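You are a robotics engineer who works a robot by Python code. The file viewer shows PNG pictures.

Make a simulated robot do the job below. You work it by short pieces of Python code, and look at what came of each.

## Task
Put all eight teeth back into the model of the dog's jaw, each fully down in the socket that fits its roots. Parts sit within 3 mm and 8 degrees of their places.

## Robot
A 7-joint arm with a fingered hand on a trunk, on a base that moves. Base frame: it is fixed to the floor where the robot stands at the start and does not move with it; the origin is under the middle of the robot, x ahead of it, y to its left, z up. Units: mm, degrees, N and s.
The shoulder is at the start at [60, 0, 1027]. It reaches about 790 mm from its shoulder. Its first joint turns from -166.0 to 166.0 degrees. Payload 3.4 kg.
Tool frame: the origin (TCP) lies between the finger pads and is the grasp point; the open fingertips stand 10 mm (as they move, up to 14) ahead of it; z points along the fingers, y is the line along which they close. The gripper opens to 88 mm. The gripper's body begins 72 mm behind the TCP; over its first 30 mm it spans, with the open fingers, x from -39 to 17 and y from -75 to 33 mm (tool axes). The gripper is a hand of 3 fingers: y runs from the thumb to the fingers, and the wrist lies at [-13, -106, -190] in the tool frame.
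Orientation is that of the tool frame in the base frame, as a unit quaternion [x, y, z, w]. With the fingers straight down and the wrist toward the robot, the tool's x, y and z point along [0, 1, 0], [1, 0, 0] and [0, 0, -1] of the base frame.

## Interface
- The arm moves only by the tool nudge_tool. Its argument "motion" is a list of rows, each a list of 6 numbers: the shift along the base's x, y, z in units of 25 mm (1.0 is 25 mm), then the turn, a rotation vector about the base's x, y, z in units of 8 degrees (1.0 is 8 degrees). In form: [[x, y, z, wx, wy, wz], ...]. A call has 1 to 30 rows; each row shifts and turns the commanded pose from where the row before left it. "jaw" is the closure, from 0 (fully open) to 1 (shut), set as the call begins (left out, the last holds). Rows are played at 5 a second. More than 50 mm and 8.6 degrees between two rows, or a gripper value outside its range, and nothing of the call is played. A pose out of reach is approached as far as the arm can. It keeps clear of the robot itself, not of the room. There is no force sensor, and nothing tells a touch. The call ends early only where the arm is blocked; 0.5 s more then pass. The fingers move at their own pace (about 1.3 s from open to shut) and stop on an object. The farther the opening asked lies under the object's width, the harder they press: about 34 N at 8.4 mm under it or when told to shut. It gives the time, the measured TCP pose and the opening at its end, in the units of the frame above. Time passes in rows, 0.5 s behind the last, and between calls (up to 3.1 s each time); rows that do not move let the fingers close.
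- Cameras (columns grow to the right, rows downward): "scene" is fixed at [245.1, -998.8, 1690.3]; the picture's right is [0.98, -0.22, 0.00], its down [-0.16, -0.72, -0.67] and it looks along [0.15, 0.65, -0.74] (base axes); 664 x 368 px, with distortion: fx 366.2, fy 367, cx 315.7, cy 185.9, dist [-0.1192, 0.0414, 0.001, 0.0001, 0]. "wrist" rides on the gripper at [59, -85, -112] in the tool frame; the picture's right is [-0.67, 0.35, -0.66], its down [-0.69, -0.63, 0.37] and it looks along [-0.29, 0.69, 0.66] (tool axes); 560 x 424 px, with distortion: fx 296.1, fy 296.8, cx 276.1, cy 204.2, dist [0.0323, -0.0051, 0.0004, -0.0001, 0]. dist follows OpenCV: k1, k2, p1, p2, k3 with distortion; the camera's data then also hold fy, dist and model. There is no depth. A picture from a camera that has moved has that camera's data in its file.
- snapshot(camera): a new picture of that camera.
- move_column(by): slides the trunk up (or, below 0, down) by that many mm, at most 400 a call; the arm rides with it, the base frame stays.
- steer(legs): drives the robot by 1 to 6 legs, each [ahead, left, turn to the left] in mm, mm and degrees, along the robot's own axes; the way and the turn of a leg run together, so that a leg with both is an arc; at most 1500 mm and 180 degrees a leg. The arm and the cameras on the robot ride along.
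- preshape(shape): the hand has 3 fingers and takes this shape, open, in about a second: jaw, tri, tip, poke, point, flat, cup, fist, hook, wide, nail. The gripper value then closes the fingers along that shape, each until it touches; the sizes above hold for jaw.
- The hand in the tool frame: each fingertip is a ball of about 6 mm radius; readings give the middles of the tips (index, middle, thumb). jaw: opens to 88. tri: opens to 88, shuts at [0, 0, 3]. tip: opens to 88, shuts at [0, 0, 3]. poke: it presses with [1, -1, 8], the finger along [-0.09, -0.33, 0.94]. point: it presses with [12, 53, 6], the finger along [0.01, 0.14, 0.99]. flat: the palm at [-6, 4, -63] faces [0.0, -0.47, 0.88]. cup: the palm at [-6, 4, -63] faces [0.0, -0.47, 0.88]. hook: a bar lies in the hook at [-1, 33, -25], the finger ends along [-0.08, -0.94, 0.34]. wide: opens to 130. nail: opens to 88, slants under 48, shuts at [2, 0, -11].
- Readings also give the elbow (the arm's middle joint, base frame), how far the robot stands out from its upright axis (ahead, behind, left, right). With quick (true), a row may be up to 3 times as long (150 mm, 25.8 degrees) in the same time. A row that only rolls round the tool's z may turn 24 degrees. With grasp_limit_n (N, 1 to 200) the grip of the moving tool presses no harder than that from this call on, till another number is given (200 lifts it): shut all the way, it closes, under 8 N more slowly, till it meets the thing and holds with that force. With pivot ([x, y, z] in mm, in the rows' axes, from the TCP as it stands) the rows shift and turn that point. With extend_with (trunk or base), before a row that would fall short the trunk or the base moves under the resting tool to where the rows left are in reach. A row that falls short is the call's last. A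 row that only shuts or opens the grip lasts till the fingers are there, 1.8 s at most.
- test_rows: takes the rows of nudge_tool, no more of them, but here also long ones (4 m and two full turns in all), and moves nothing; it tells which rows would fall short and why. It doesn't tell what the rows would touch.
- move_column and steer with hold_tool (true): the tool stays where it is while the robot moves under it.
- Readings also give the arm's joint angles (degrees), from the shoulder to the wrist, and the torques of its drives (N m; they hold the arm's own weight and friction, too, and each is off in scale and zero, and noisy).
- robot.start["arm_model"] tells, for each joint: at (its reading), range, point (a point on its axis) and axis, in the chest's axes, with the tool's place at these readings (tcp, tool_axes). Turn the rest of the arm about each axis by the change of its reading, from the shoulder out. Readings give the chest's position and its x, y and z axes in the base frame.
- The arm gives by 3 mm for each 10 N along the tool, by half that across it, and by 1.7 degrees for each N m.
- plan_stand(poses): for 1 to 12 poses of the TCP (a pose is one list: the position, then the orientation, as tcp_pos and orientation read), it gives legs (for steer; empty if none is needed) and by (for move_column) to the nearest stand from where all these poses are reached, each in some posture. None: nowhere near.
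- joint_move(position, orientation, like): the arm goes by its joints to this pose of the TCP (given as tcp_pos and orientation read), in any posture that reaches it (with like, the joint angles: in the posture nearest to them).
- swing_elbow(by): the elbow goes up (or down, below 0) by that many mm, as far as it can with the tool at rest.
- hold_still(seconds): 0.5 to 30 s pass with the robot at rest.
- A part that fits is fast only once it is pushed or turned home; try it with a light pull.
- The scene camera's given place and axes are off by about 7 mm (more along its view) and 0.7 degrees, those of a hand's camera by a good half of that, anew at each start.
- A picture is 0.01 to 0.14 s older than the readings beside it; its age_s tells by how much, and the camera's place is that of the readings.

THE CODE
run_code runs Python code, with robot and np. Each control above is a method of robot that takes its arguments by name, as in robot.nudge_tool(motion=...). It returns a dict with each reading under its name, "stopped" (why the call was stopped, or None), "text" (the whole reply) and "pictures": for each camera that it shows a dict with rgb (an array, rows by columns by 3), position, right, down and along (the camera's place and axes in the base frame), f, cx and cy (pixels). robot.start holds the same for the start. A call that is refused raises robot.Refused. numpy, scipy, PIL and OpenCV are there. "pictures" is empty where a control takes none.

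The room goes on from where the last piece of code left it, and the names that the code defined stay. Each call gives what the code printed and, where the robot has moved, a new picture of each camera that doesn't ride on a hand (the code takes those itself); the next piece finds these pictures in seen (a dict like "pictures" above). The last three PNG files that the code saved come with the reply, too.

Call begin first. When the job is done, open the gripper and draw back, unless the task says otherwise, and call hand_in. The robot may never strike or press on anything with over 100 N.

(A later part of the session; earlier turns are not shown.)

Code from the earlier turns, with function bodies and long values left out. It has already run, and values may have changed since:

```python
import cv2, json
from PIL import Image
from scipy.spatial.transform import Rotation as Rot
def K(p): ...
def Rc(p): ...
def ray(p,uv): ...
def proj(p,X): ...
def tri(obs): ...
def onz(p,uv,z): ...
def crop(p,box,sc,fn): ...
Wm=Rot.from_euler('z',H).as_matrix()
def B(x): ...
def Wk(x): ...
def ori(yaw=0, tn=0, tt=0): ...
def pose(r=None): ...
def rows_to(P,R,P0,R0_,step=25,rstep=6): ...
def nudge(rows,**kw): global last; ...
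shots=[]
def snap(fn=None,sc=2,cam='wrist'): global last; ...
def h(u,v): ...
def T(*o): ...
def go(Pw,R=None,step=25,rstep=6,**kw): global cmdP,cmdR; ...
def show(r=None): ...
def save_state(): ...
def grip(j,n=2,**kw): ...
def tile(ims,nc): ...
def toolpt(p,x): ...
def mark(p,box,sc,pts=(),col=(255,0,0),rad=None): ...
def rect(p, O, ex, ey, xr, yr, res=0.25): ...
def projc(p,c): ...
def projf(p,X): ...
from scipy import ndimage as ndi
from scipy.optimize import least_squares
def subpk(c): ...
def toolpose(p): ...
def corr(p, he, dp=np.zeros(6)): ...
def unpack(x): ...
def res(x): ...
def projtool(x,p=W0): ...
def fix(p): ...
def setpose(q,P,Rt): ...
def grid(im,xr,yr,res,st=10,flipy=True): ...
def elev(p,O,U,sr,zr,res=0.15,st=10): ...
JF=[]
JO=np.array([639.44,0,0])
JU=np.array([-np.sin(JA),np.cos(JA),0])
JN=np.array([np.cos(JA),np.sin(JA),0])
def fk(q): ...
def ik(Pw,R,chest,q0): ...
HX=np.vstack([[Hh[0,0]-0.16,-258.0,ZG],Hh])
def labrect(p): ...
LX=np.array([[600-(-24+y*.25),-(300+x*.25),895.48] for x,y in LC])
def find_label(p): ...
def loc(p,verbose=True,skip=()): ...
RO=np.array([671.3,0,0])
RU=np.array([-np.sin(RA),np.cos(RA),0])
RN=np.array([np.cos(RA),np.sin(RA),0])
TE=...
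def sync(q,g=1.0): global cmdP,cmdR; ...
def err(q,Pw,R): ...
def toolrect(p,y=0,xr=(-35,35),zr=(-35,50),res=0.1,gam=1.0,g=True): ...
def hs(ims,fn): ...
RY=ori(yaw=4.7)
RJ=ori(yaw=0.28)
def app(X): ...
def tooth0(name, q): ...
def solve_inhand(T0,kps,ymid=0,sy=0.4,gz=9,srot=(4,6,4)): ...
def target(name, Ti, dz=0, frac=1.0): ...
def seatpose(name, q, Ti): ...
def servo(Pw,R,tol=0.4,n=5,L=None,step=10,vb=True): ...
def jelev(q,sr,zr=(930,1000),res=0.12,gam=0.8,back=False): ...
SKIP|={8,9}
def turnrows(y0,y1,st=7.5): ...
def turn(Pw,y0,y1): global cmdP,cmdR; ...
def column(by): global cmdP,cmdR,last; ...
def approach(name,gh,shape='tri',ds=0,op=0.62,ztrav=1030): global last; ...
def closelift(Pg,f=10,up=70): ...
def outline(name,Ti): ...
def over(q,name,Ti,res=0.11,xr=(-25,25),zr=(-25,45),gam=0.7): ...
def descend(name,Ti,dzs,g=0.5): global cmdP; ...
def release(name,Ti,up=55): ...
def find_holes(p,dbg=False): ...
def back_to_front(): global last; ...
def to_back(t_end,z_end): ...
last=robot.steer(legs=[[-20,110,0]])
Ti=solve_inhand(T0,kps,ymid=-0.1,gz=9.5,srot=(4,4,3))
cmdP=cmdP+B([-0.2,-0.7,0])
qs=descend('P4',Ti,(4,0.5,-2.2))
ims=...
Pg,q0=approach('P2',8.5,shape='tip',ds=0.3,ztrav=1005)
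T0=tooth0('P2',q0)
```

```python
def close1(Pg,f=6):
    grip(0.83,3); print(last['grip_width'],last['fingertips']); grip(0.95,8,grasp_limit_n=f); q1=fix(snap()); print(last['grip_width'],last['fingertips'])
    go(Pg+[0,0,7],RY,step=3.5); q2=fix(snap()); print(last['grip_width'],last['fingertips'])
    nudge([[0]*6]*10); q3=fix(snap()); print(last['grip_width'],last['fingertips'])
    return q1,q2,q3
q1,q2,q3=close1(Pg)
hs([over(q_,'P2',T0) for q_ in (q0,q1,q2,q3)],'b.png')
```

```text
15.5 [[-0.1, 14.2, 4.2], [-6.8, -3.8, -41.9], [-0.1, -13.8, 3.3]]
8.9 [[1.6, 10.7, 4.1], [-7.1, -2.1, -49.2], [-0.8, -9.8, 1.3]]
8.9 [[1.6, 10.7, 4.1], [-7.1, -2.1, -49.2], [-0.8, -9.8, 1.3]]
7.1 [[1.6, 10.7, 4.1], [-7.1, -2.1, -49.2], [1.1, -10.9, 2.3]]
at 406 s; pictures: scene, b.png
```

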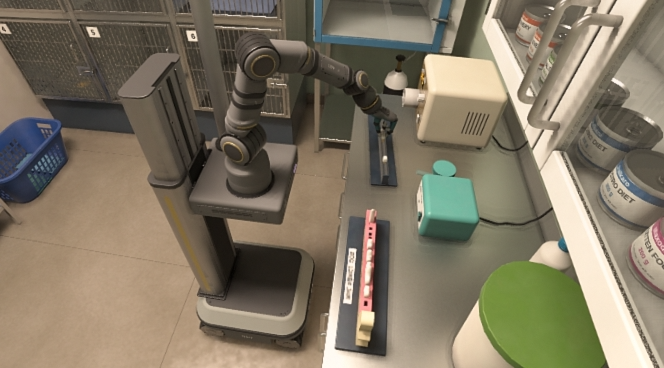

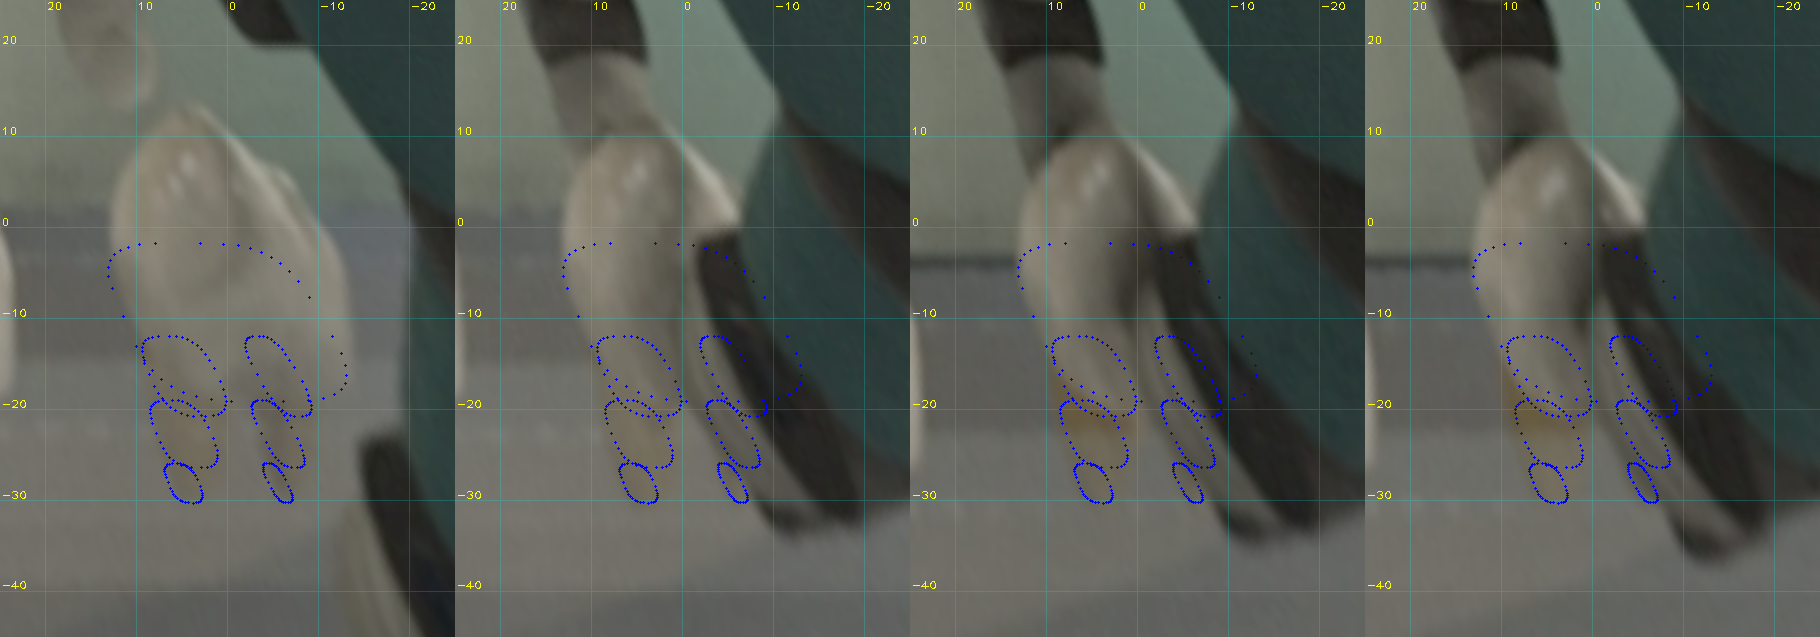

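```python
qs=[]
for i in range(3):
    nudge([[0]*6]*20); qs.append(fix(snap())); print(last['clock'],last['grip_width'],last['fingertips'])
hs([over(q_,'P2',T0) for q_ in [q3]+qs],'b.png')
```

```text
409.7 9.8 [[1.1, 10.4, 3.3], [-7.1, -2.1, -49.2], [1.1, -10.9, 2.3]]
413.8 9.9 [[1.1, 10.4, 3.3], [-7.1, -2.1, -49.2], [1.1, -10.9, 2.3]]
417.9 9.7 [[0.7, 9.7, 3.6], [-7.1, -2.1, -49.2], [1.5, -10.1, 1.6]]
at 418 s; pictures: scene, b.png
```

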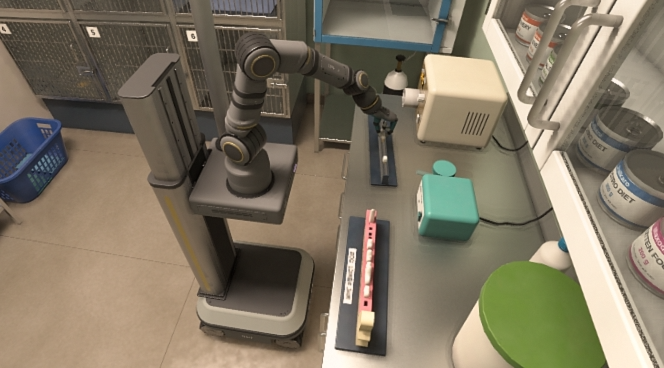

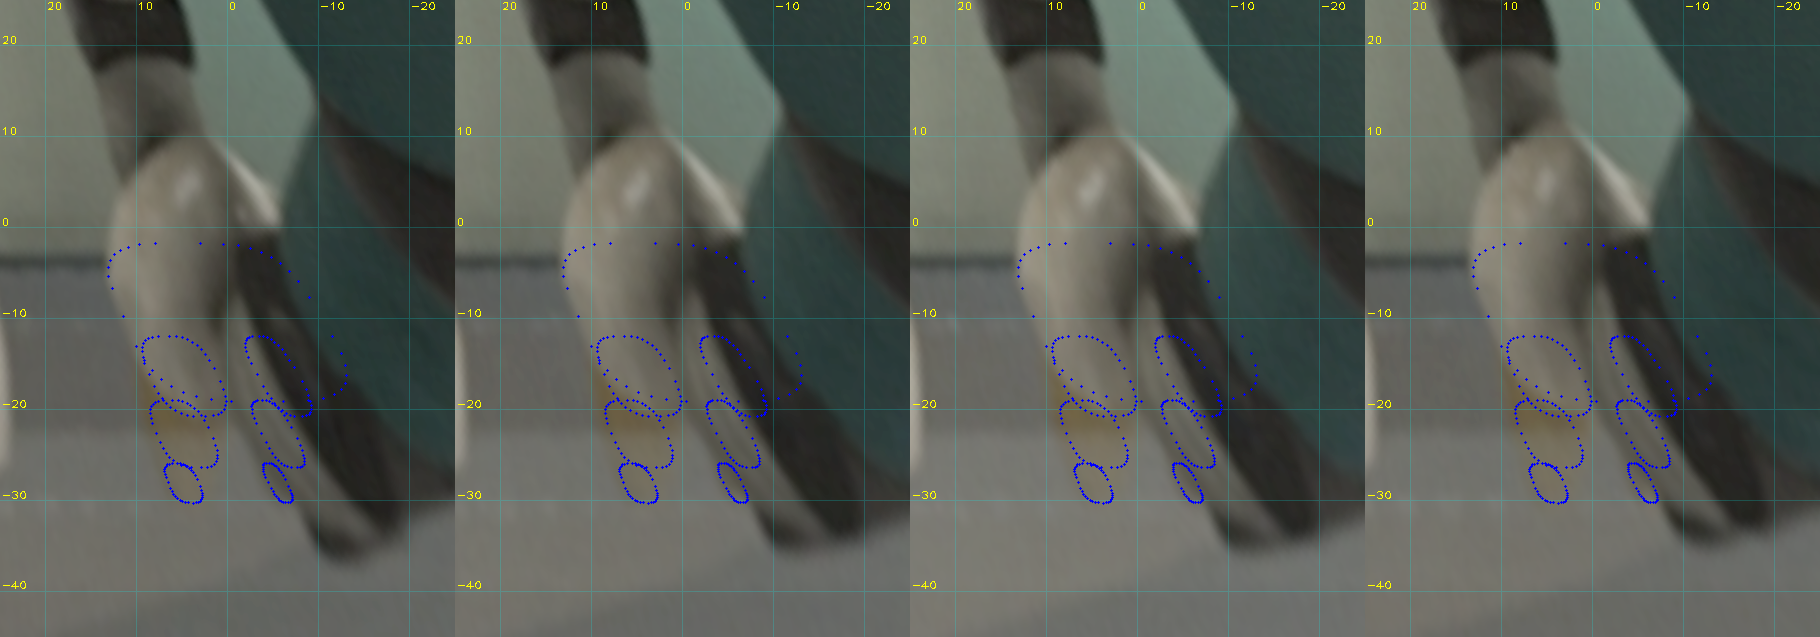

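```python
go(Pg+[0,0,30],RY,step=6); q3=fix(snap()); print(last['grip_width'],last['fingertips'])
go(Pg+[0,0,105],RY,step=15); go([641,-311,1045],RJ,step=20); go([641,-311,1000],RJ,step=12); show(); q4=loc(snap('a.png'),skip=SKIP); sync(q4); print(last['fingertips'])
hs([over(q_,'P2',T0) for q_ in (q0,q3,q4)],'b.png')
```

```text
9.7 [[0.7, 9.7, 3.6], [-7.1, -2.1, -49.2], [1.5, -10.1, 1.6]]
t 427.2 W [ 640.68 -310.32 1000.4 ] err [-0.32  0.68  0.4 ] roterr [-0.09  0.06  0.14] grip 9.6 stop None q [29.2, 1.9, -10.5, 112.4, 35.7, 41.4, -61.8]
loc [ 641.98 -309.32  999.78] vs reading [ 0.64  0.51 -0.48] [-0.02  0.   -0.  ] sd [0.21 0.2  0.36] rms px 0.05 [1, 2, 3] [0, 1]
[[0.7, 9.7, 3.6], [-7.1, -2.1, -49.2], [1.5, -10.1, 1.6]]
at 427 s; pictures: scene, a.png, b.png
```

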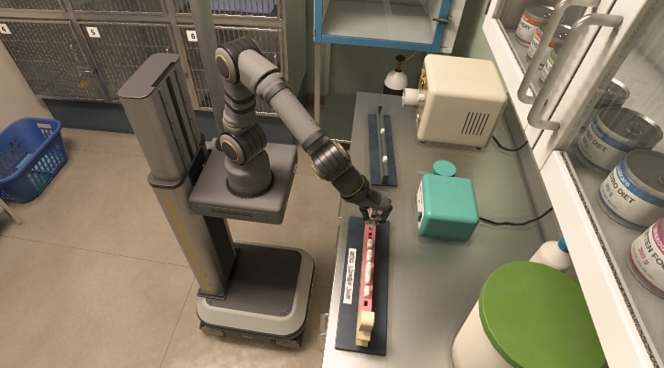

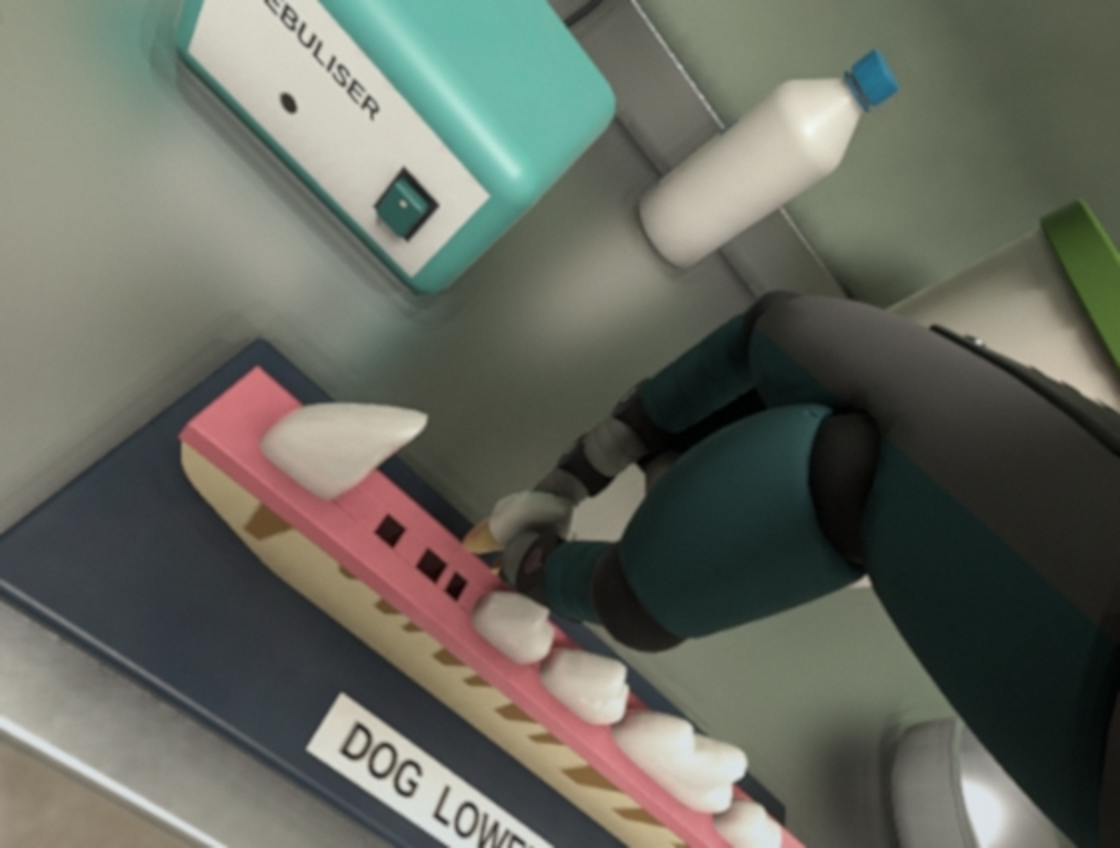

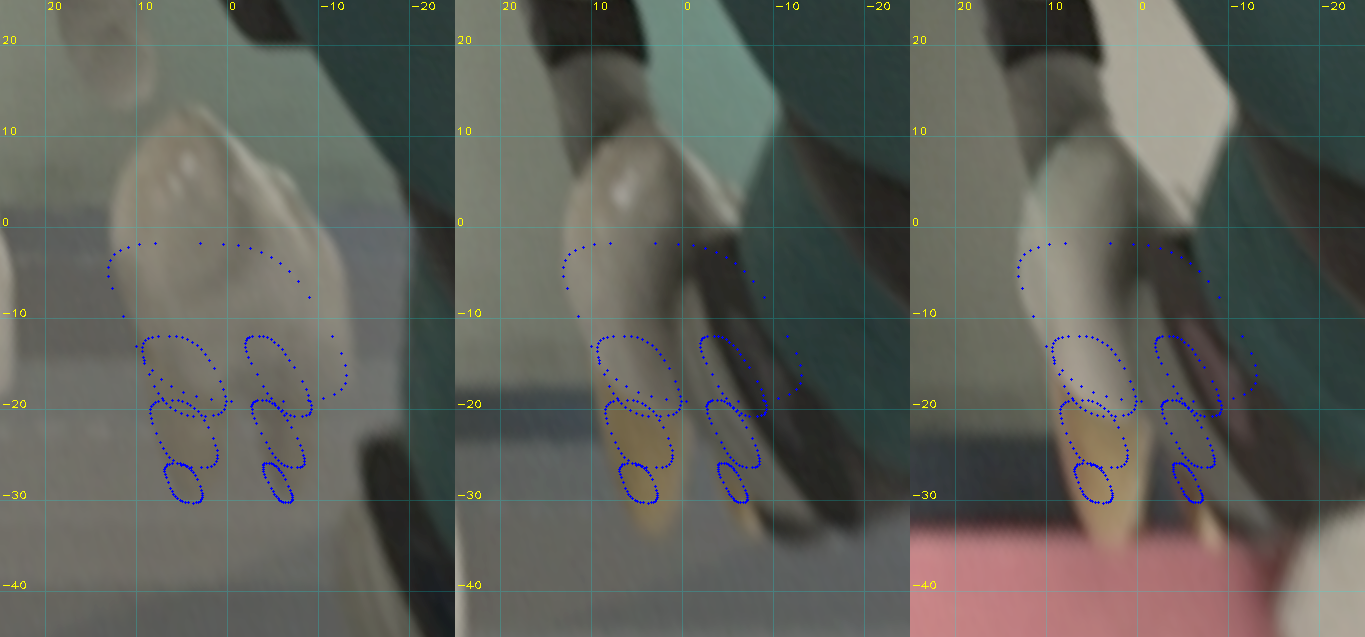

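```python
kps=[([1,0,20.5],(.3,-1.6),(.8,.6)),([4.3,0,-18.5],(-1.3,-4.1),(.4,.6)),([-6.2,0,-18.5],(-2,-4.3),(.5,.7)),([11,0,6],(-.5,0),(.4,99)),([3,6,0],(0,-2.3),(99,.6))]
Ti=solve_inhand(T0,kps,ymid=-0.1,gz=8.5,srot=(4,4,3))
q=servo(*target('P2',Ti,26),n=2); qa=q
q=servo(*target('P2',Ti,21),tol=0.5,n=4); qb=q; print(seatpose('P2',q,Ti),last['grip_width']); show()
hs([over(q_,'P2',Ti,zr=(-25,50)) for q_ in (q4,qa,qb)],'b.png')
```

```text
shift [ 0.22 -1.07  0.62] rot [ 2.21 -0.59  0.97] sd [0.42 0.38 0.63 0.71 0.99 1.79] res [-0.47  0.46 -0.33  0.14  0.34  0.14  0.28 -0.02 -0.01 -0.58 -0.01  0.07  0.31  0.55 -0.15  0.32]
  servo [-0.71 -0.25  1.34] [ 0.04 -0.26  0.14]
  servo [ 0.58  0.07 -0.53] [0.47 0.47 0.13]
  servo [0.14 0.29 0.75] [ 0.16 -0.13 -0.28]
(array([[ 0.24,  0.38, 21.76],
       [ 0.18,  0.38, 21.73]]), array([ 0.16, -0.13, -0.28])) 9.6
t 429.3 W [ 641.03 -310.39  979.1 ] err [0.1  1.02 0.12] roterr [ 0.14 -0.12 -0.23] grip 9.6 stop None q [30.6, 3.2, -11.0, 115.9, 44.5, 38.7, -71.6]
at 429 s; pictures: scene, b.png
```

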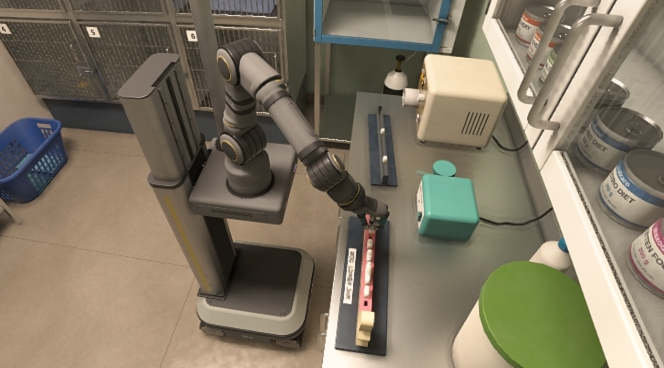

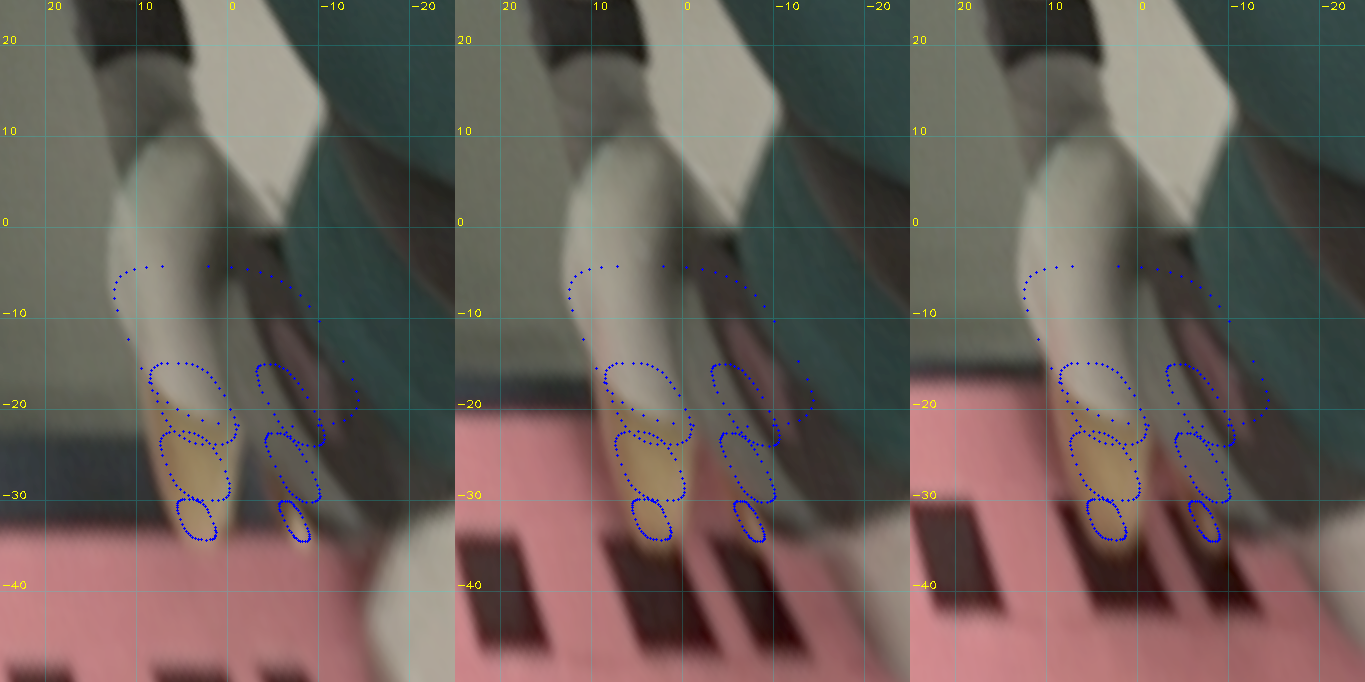

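```python
qs=descend('P2',Ti,(18,15,11,7))
hs([over(q_,'P2',Ti) for q_ in qs],'b.png')
```

```text
18 [-0.25 -0.54  1.56] [ 0.07 -0.11 -0.31] 9.6 [-5.92, -0.32, -5.05, 0.37, -0.15]
15 [-0.1  -0.07  0.11] [ 0.07 -0.18 -0.43] 9.6 [-6.79, -0.13, -4.96, 0.39, -0.17]
11 [-0.37  0.1   0.41] [ 0.05 -0.14 -0.29] 9.6 [-5.97, 0.18, -4.87, 0.35, -0.09]
7 [-0.24  0.49  0.47] [ 0.08 -0.21 -0.38] 9.6 [-5.85, -0.17, -4.65, 0.27, -0.04]
at 432 s; pictures: scene, b.png
```

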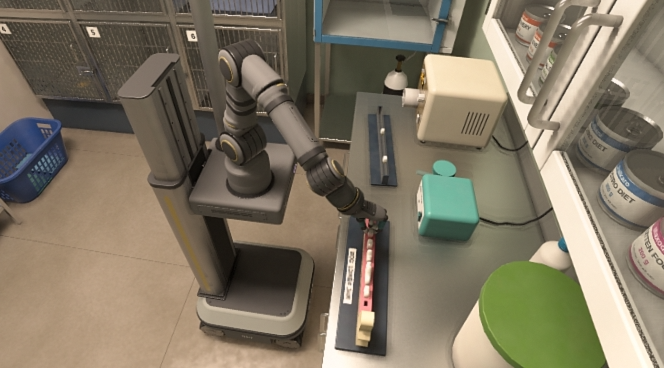

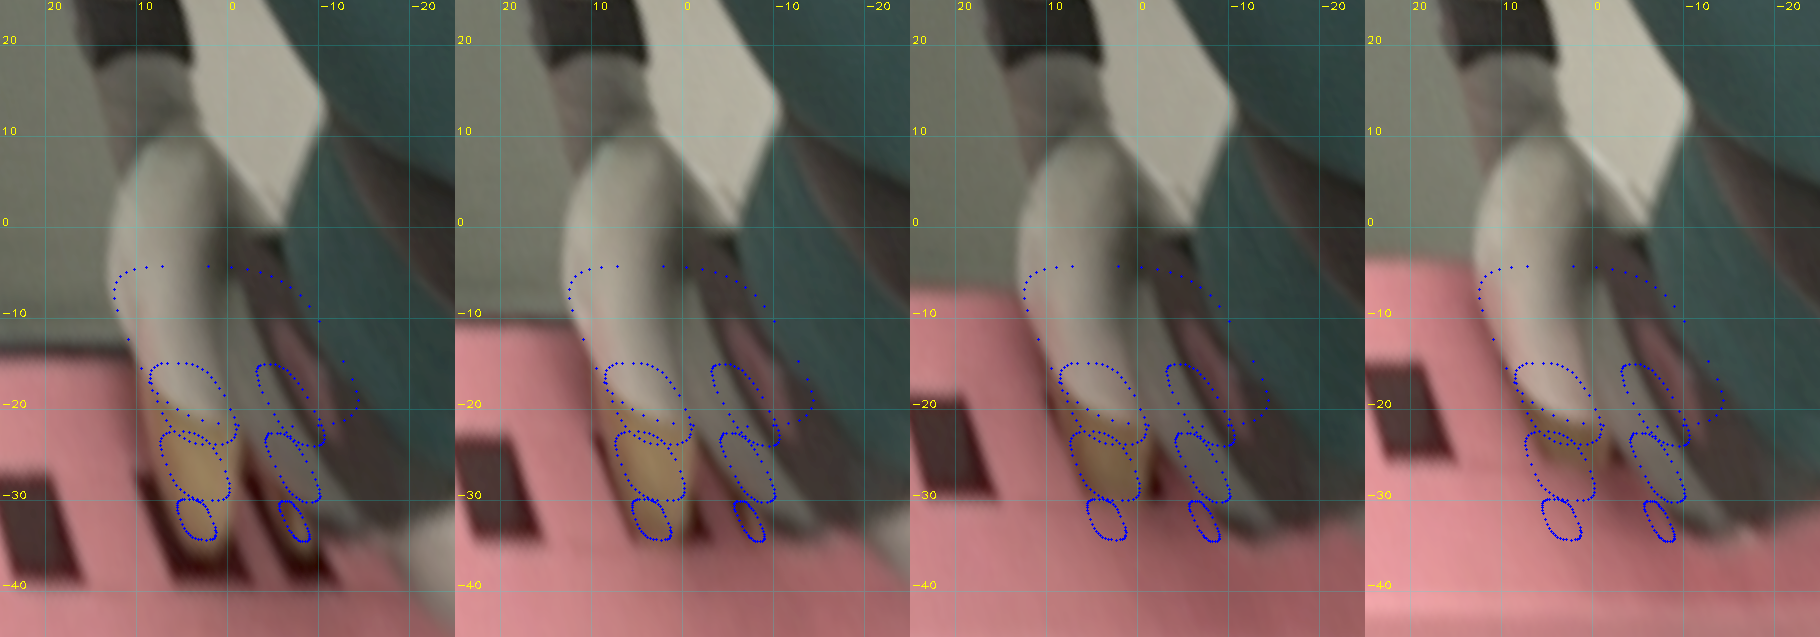

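```python
cmdP=cmdP+B([0,0.3,0])
qs=descend('P2',Ti,(3,0,-2))
hs([over(q_,'P2',Ti) for q_ in qs],'b.png')
release('P2',Ti,up=65)
```

```text
3 [ 0.15 -0.19  0.19] [ 0.08 -0.12 -0.33] 9.6 [-5.99, -0.05, -4.79, 0.29, -0.04]
0 [-0.01 -0.97  0.87] [ 0.13 -0.13 -0.35] 9.6 [-6.95, -0.18, -4.47, 0.22, -0.05]
-2 [-0.25 -0.41  0.63] [ 0.08 -0.18 -0.41] 9.4 [-6.2, -0.49, -4.47, 0.05, 0.07]
loc [ 640.85 -312.51 1023.12] vs reading [0.04 0.7  0.45] [ 0.02  0.01 -0.02] sd [0.28 0.2  0.42] rms px 0.01 [1] [0, 1]
at 440 s; pictures: scene, b.png, a.png, c.png
```

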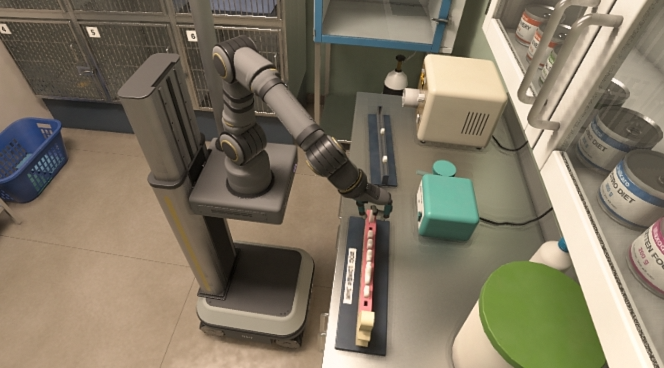

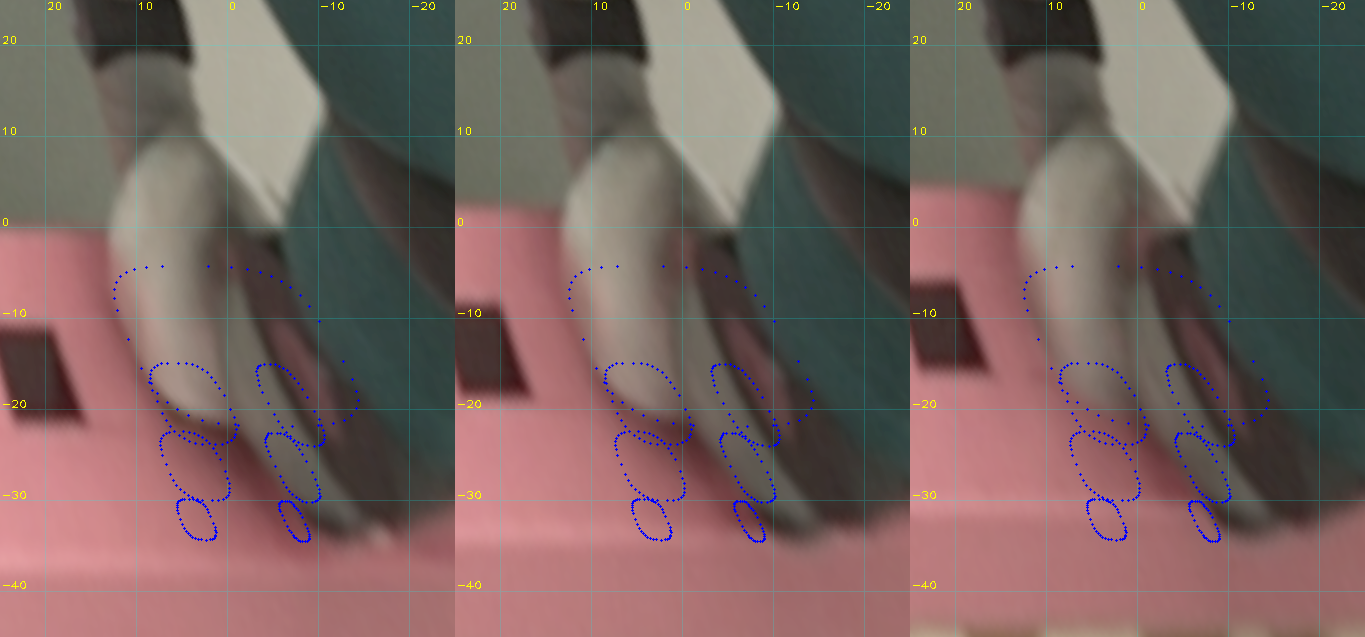

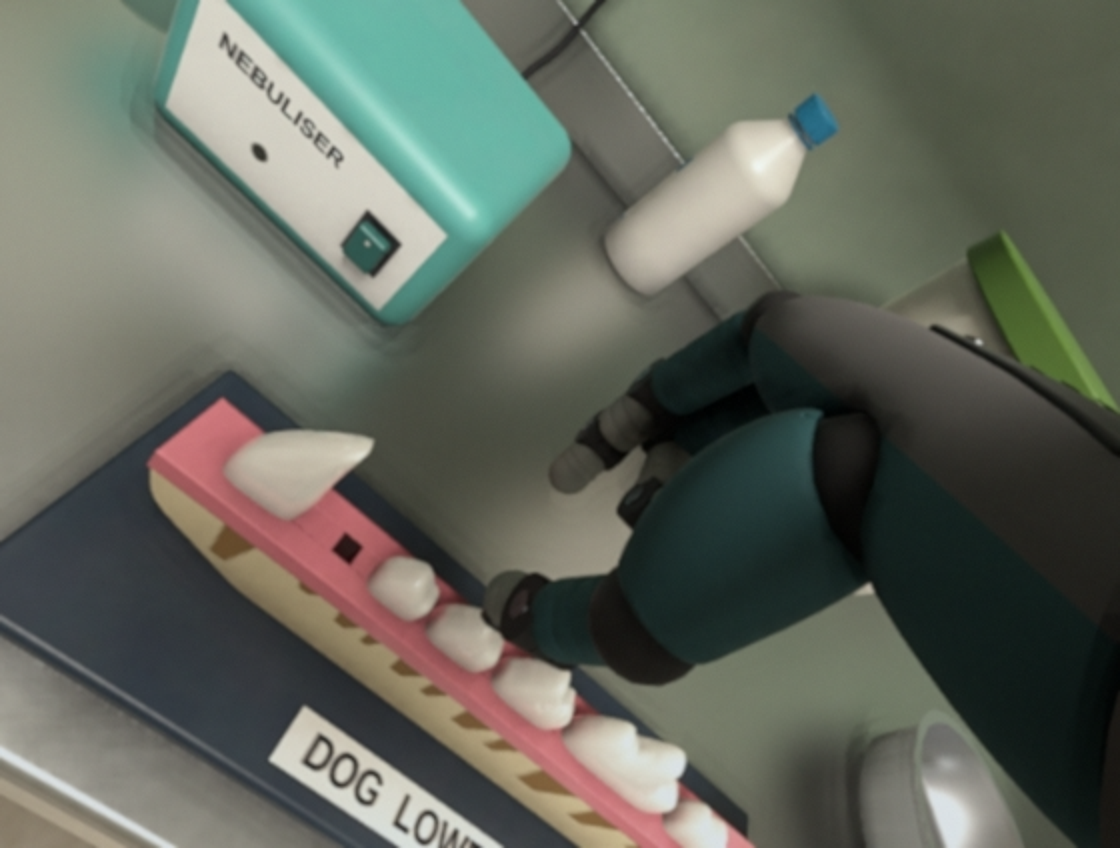

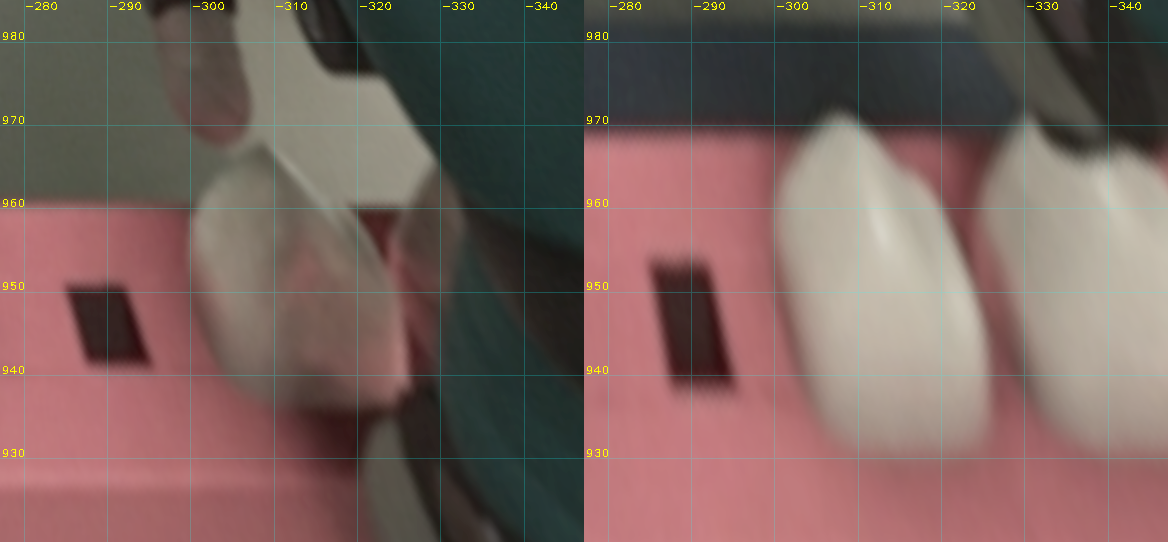

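```python
def sidegray(p,off,sr=(-490,-240),zr=(900,945),res=0.25):
    im=rect(p,JO-off*JN,-JU,[0,0,-1],(-sr[1],-sr[0]),(-zr[1],-zr[0]),res).astype(np.float32)
    return im
def feat(im): return im[...,2]/np.maximum(im[...,0],10)*100+0*im[...,1]   # blue/red: dark roots are low
def gr(im): return np.log(np.maximum(im[...,1],5))
for off in (10.5,11,11.5,12,12.5,13,13.5):
    a=gr(sidegray(JF[15],off))[45:150,200:700]; b=gr(sidegray(JF[5],off))[45:150,200:700]
    a=a-ndi.gaussian_filter(a,12); b=b-ndi.gaussian_filter(b,12); print(off,np.corrcoef(a.ravel(),b.ravel())[0,1])
Image.fromarray(np.vstack([sidegray(JF[i],12) for i in (15,2,5,3)]).astype(np.uint8)).save('a.png')
```

```text
10.5 0.2331110722542331
11 0.2991000346118381
11.5 0.3519780880813887
12 0.37579238500892476
12.5 0.3563963906355304
13 0.3045000498364066
13.5 0.24039170206014696
at 440 s; pictures: a.png
```

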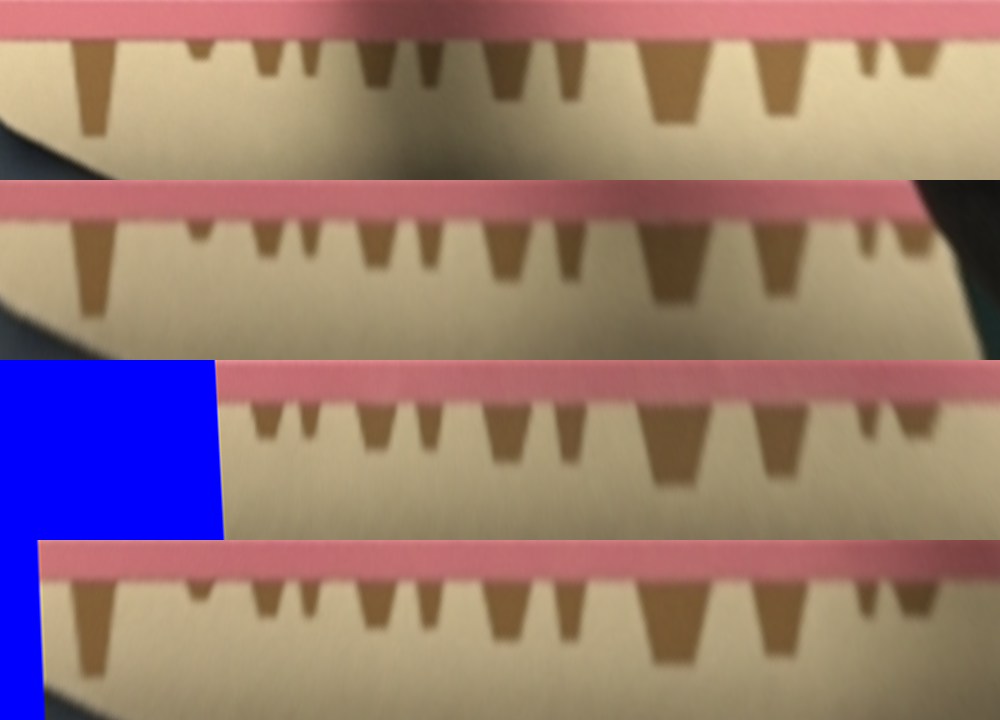

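```python
def sidef(p):
    im=sidegray(p,12,(-500,-230),(895,950)); g=np.log(np.maximum(im[...,1],5)); return (g-ndi.gaussian_filter(g,16)).astype(np.float32)
ST=sidef(JF[3])
SC=[(int((t-230)/.25),int((950-z)/.25),int(a/.25),int(b/.25)) for t,z,a,b in [(263.5,922,9,14),(290,932,8,7),(311,930,12,9),(340,929,14,10),(374,927,15,12),(408,924,14,14),(435,925,12,13),(464,930,14,9)]]
SX=np.array([JO-12*JN-JU*(230+x*.25)+[0,0,950-y*.25] for x,y,a,b in SC])
def find_side(p):
    if (Wk(p['position'])-JO)@JN>-40: return {}
    im=sidef(p); out={}; m=14
    for k,(x,y,a,b) in enumerate(SC):
        c=cv2.matchTemplate(im[y-b-m:y+b+m+1,x-a-m:x+a+m+1],ST[y-b:y+b+1,x-a:x+a+1],cv2.TM_CCOEFF_NORMED); r=subpk(c)
        if r and r[2]>0.9: out[k]=projf(p,B(SX[k]-JU*(r[0]-m)*.25-[0,0,(r[1]-m)*.25]))
    return out
def loc(p,verbose=True,skip=(),use='hls'):
    q=fix(p); hs_={k:v for k,v in find_holes(q).items() if k not in skip} if 'h' in use else {}; lb=find_label(q) if 'l' in use else {}; sd_=find_side(q) if 's' in use else {}
    if len(hs_)+len(lb)+len(sd_)==0: print('no features'); return q
    X=np.array([HX[k] for k in hs_]+[LX[k] for k in lb]+[SX[k] for k in sd_])@Wm.T; uv=np.array([v[0] for v in hs_.values()]+list(lb.values())+list(sd_.values()))
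    sg=np.array([.12]*(len(hs_)+len(lb))+[.25]*len(sd_))[:,None]
    def mk(x): return setpose(q,q['P']+x[:3],Rot.from_rotvec(x[3:],degrees=True).as_matrix()@q['Rt'])
    def f(x): return np.r_[((projf(mk(x),X)-uv)/sg).ravel(),x[:3]/1.0,x[3:]/0.1]
    s_=least_squares(f,np.zeros(6),loss='soft_l1'); o=mk(s_.x)
    sd=np.sqrt(np.diag(np.linalg.inv(s_.jac.T@s_.jac)))
    if verbose: print('loc',Wk(o['P']),'vs reading',Wk(s_.x[:3]),'sd',sd[:3],'rms %.2f'%(np.sqrt(np.mean(s_.fun[:-6]**2))),list(hs_),list(lb),list(sd_))
    return o
for p in (qa,qb,qs[0],qs[2]):
    i=[k for k,s2 in enumerate(shots) if s2['rgb'] is p['rgb']][0]
    loc(shots[i],use='hl'); loc(shots[i],use='s')
go([630,-311,1045],ori()); go([630,-100,1045],ori())
Pg,q0=approach('P1',8,shape='tip',ds=-0.3,ztrav=1005); T0=tooth0('P1',q0); print(T0[0])
hs([over(q0,'P1',T0)],'b.png')
```

```text
loc [ 641.52 -311.35  983.44] vs reading [-0.03  0.01  0.28] sd [0.17 0.16 0.29] rms 0.12 [1] [0, 1] []
loc [ 641.64 -311.23  983.55] vs reading [0.09 0.13 0.39] sd [0.15 0.16 0.28] rms 0.29 [] [] [0, 1, 2, 3, 4, 5]
loc [ 641.08 -311.12  979.72] vs reading [-0.24 -0.26  0.34] sd [0.16 0.16 0.28] rms 0.16 [1] [0, 1] []
loc [ 641.22 -310.98  979.74] vs reading [-0.1  -0.12  0.36] sd [0.14 0.15 0.28] rms 0.29 [] [] [0, 1, 2, 3, 4, 5]
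loc [ 641.09 -311.6   961.16] vs reading [-0.15  0.25  0.06] sd [0.13 0.15 0.24] rms 0.17 [1] [0, 1] []
loc [ 641.21 -311.46  961.18] vs reading [-0.02  0.39  0.07] sd [0.12 0.15 0.25] rms 0.37 [] [] [0, 1, 2, 3, 4, 5]
loc [ 640.68 -311.82  956.62] vs reading [ 0.22 -0.4   0.12] sd [0.13 0.15 0.24] rms 0.17 [1] [0, 1] []
loc [ 640.81 -311.68  956.69] vs reading [ 0.36 -0.26  0.19] sd [0.11 0.14 0.23] rms 0.31 [] [] [0, 1, 2, 3, 4, 5]
(array([-0.77, -0.24, 24.91]), array([ 0.05, -0.03,  0.42]))
(array([-0.45,  0.59, 10.19]), array([ 0.14,  0.  , -0.09]))
(array([-0.16, -0.05, -0.01]), array([ 0.06,  0.05, -0.07])) [[0.4, 22.0, 2.6], [-6.9, -3.5, -41.3], [-1.3, -23.7, 1.7]]
t 449.8 W [661.78 114.78 938.4 ] err [-0.02 -0.83  0.2 ] roterr [ 0.06  0.1  -0.08] grip 35.0 stop None q [20.9, 17.4, 61.4, 116.0, -62.6, 37.8, 76.8]
[ 0.33  0.17 10.69]
at 450 s; pictures: scene, b.png
```

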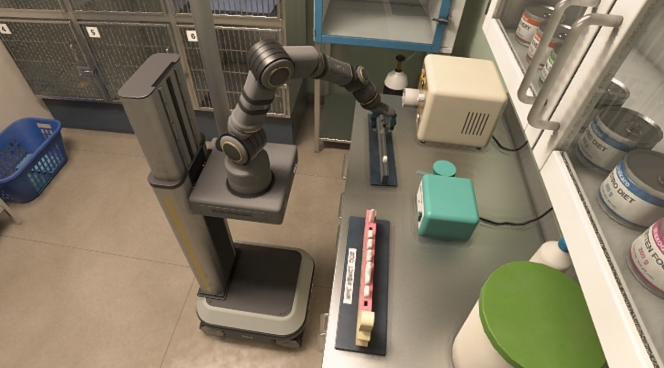

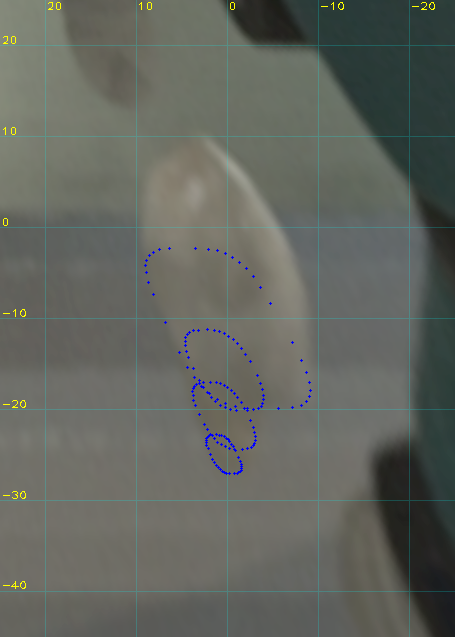

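```python
q1,q2,q3=close1(Pg)
hs([over(q_,'P1',T0) for q_ in (q0,q1,q2,q3)],'b.png')
```

```text
15.0 [[-0.5, 14.0, 4.2], [-8.2, -3.0, -38.9], [0.3, -14.0, 2.3]]
10.5 [[1.5, 9.9, 3.6], [-7.1, -2.1, -48.9], [-0.6, -11.0, 2.0]]
10.5 [[1.5, 9.9, 3.6], [-7.1, -2.1, -48.9], [-0.6, -11.0, 2.0]]
10.5 [[1.5, 9.9, 3.6], [-7.1, -2.1, -48.9], [-0.6, -11.0, 2.0]]
at 457 s; pictures: scene, b.png
```

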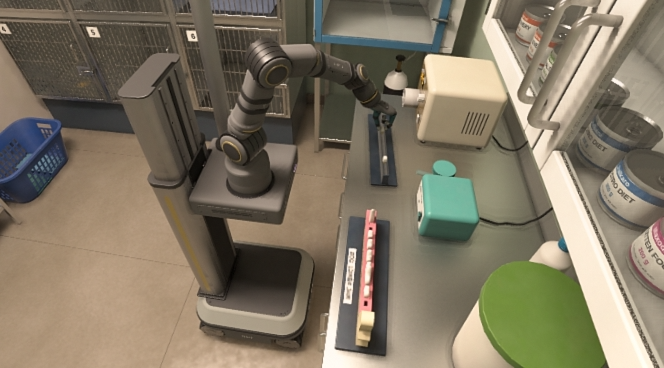

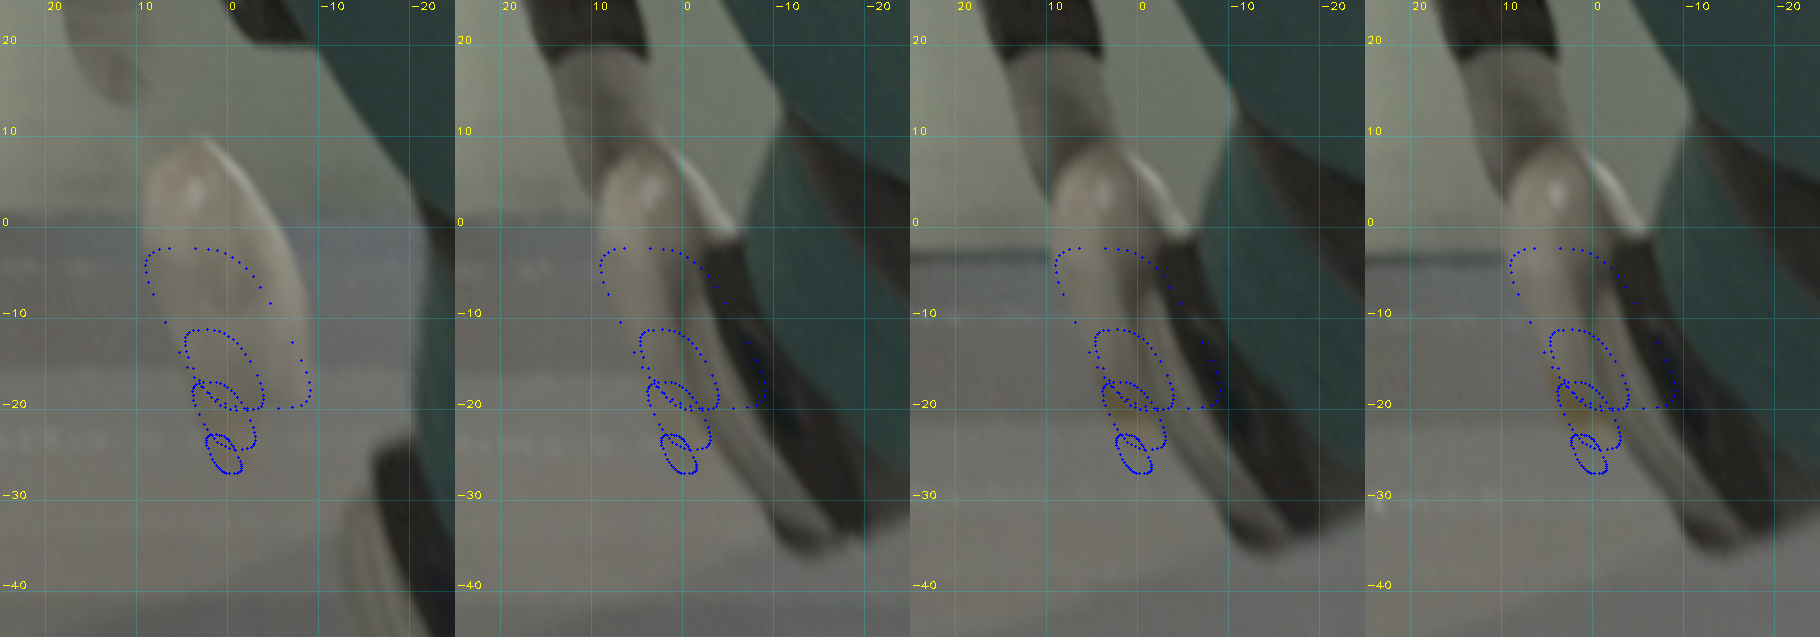

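```python
go(Pg+[0,0,30],RY,step=6); q3=fix(snap()); print(last['grip_width'],last['fingertips'])
go(Pg+[0,0,105],RY,step=15); go([641,-291,1045],RJ,step=20); go([641,-291,990],RJ,step=10); show(); q4=loc(snap('a.png'),skip=SKIP); sync(q4); print(last['fingertips'])
hs([over(q_,'P1',T0) for q_ in (q0,q3,q4)],'b.png')
```

```text
10.5 [[1.5, 9.9, 3.6], [-7.1, -2.1, -48.9], [-0.6, -11.0, 2.0]]
t 466.8 W [ 639.71 -290.96  991.5 ] err [-1.29  0.04  1.5 ] roterr [ 0.03 -0.16 -0.02] grip 10.6 stop None q [34.1, -0.2, -3.1, 116.6, 35.9, 38.3, -60.6]
loc [ 641.11 -290.11  990.78] vs reading [ 0.58  1.39 -0.57] sd [0.17 0.21 0.37] rms 0.98 [1] [0] [0, 1, 2, 3, 4, 5]
[[0.8, 8.9, 3.2], [-7.1, -2.1, -48.9], [0.7, -10.1, 2.1]]
at 467 s; pictures: scene, a.png, b.png
```

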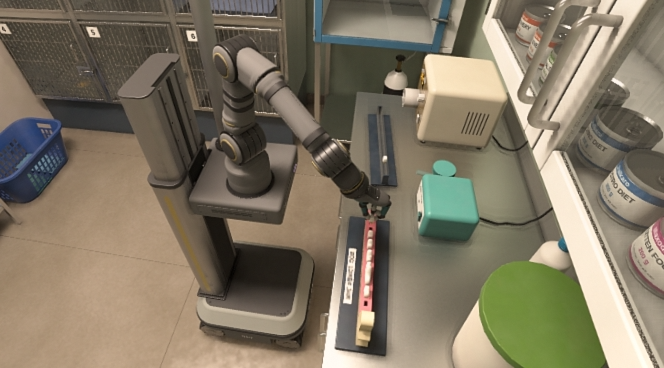

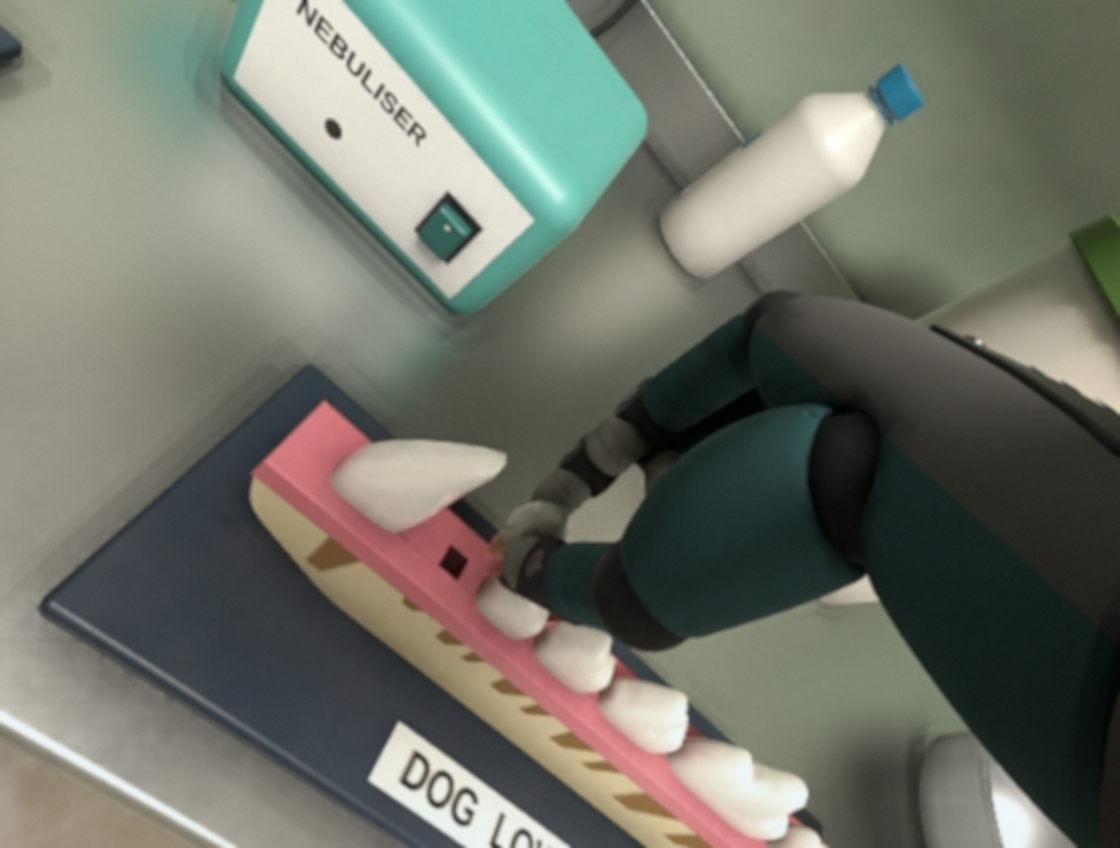

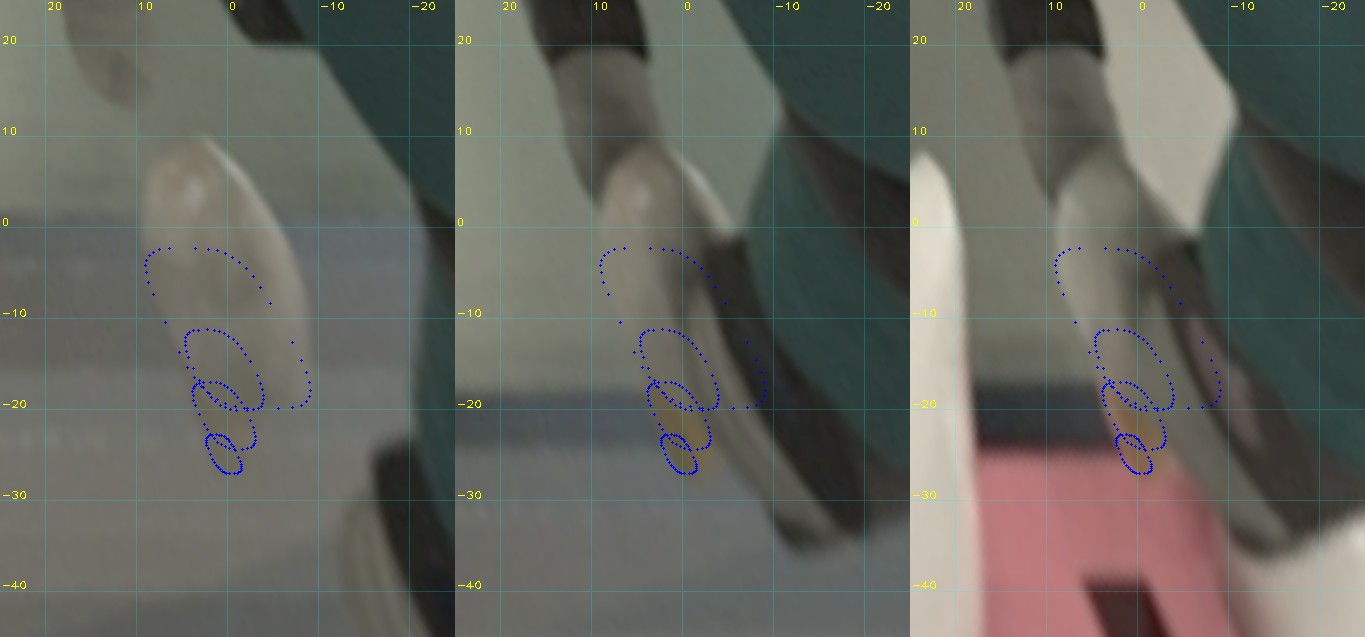

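```python
kps=[([0,0,17.5],(-.3,-.8),(.7,.6)),([0,0,-14.5],(-1.3,-1.0),(.4,.6)),([6,0,6],(-.5,0),(.4,99)),([2,6,0],(0,-.6),(99,.8))]
Ti=solve_inhand(T0,kps,ymid=-0.4,gz=8,srot=(4,4,2))
q=servo(*target('P1',Ti,22),n=2); qa=q
q=servo(*target('P1',Ti,17),tol=0.5,n=4); qb=q; print(seatpose('P1',q,Ti),last['grip_width']); show()
hs([over(q_,'P1',Ti,zr=(-25,50)) for q_ in (q4,qa,qb)],'b.png')
```

```text
shift [-0.16 -0.55 -0.01] rot [ 0.15 -1.62  0.24] sd [0.42 0.38 0.64 0.97 1.33 1.94] res [ 0.04  0.28  0.15  0.08 -0.16 -0.01 -0.01 -0.45  0.04 -0.05 -0.01  0.04 -0.4   0.12]
  servo [ 0.36 -0.13  0.34] [-0.03  0.27 -0.07]
  servo [0.62 0.13 0.69] [-0.07  0.28 -0.09]
  servo [0.4  0.09 0.47] [-0.06  0.28 -0.1 ]
(array([[ 0.28,  0.06, 17.47]]), array([-0.06,  0.28, -0.1 ])) 10.6
t 468.7 W [ 641.09 -290.64  974.6 ] err [-0.14 -0.46  0.7 ] roterr [-0.06  0.24 -0.11] grip 10.6 stop None q [34.5, 2.0, -3.4, 117.4, 39.5, 37.4, -64.2]
at 469 s; pictures: scene, b.png
```

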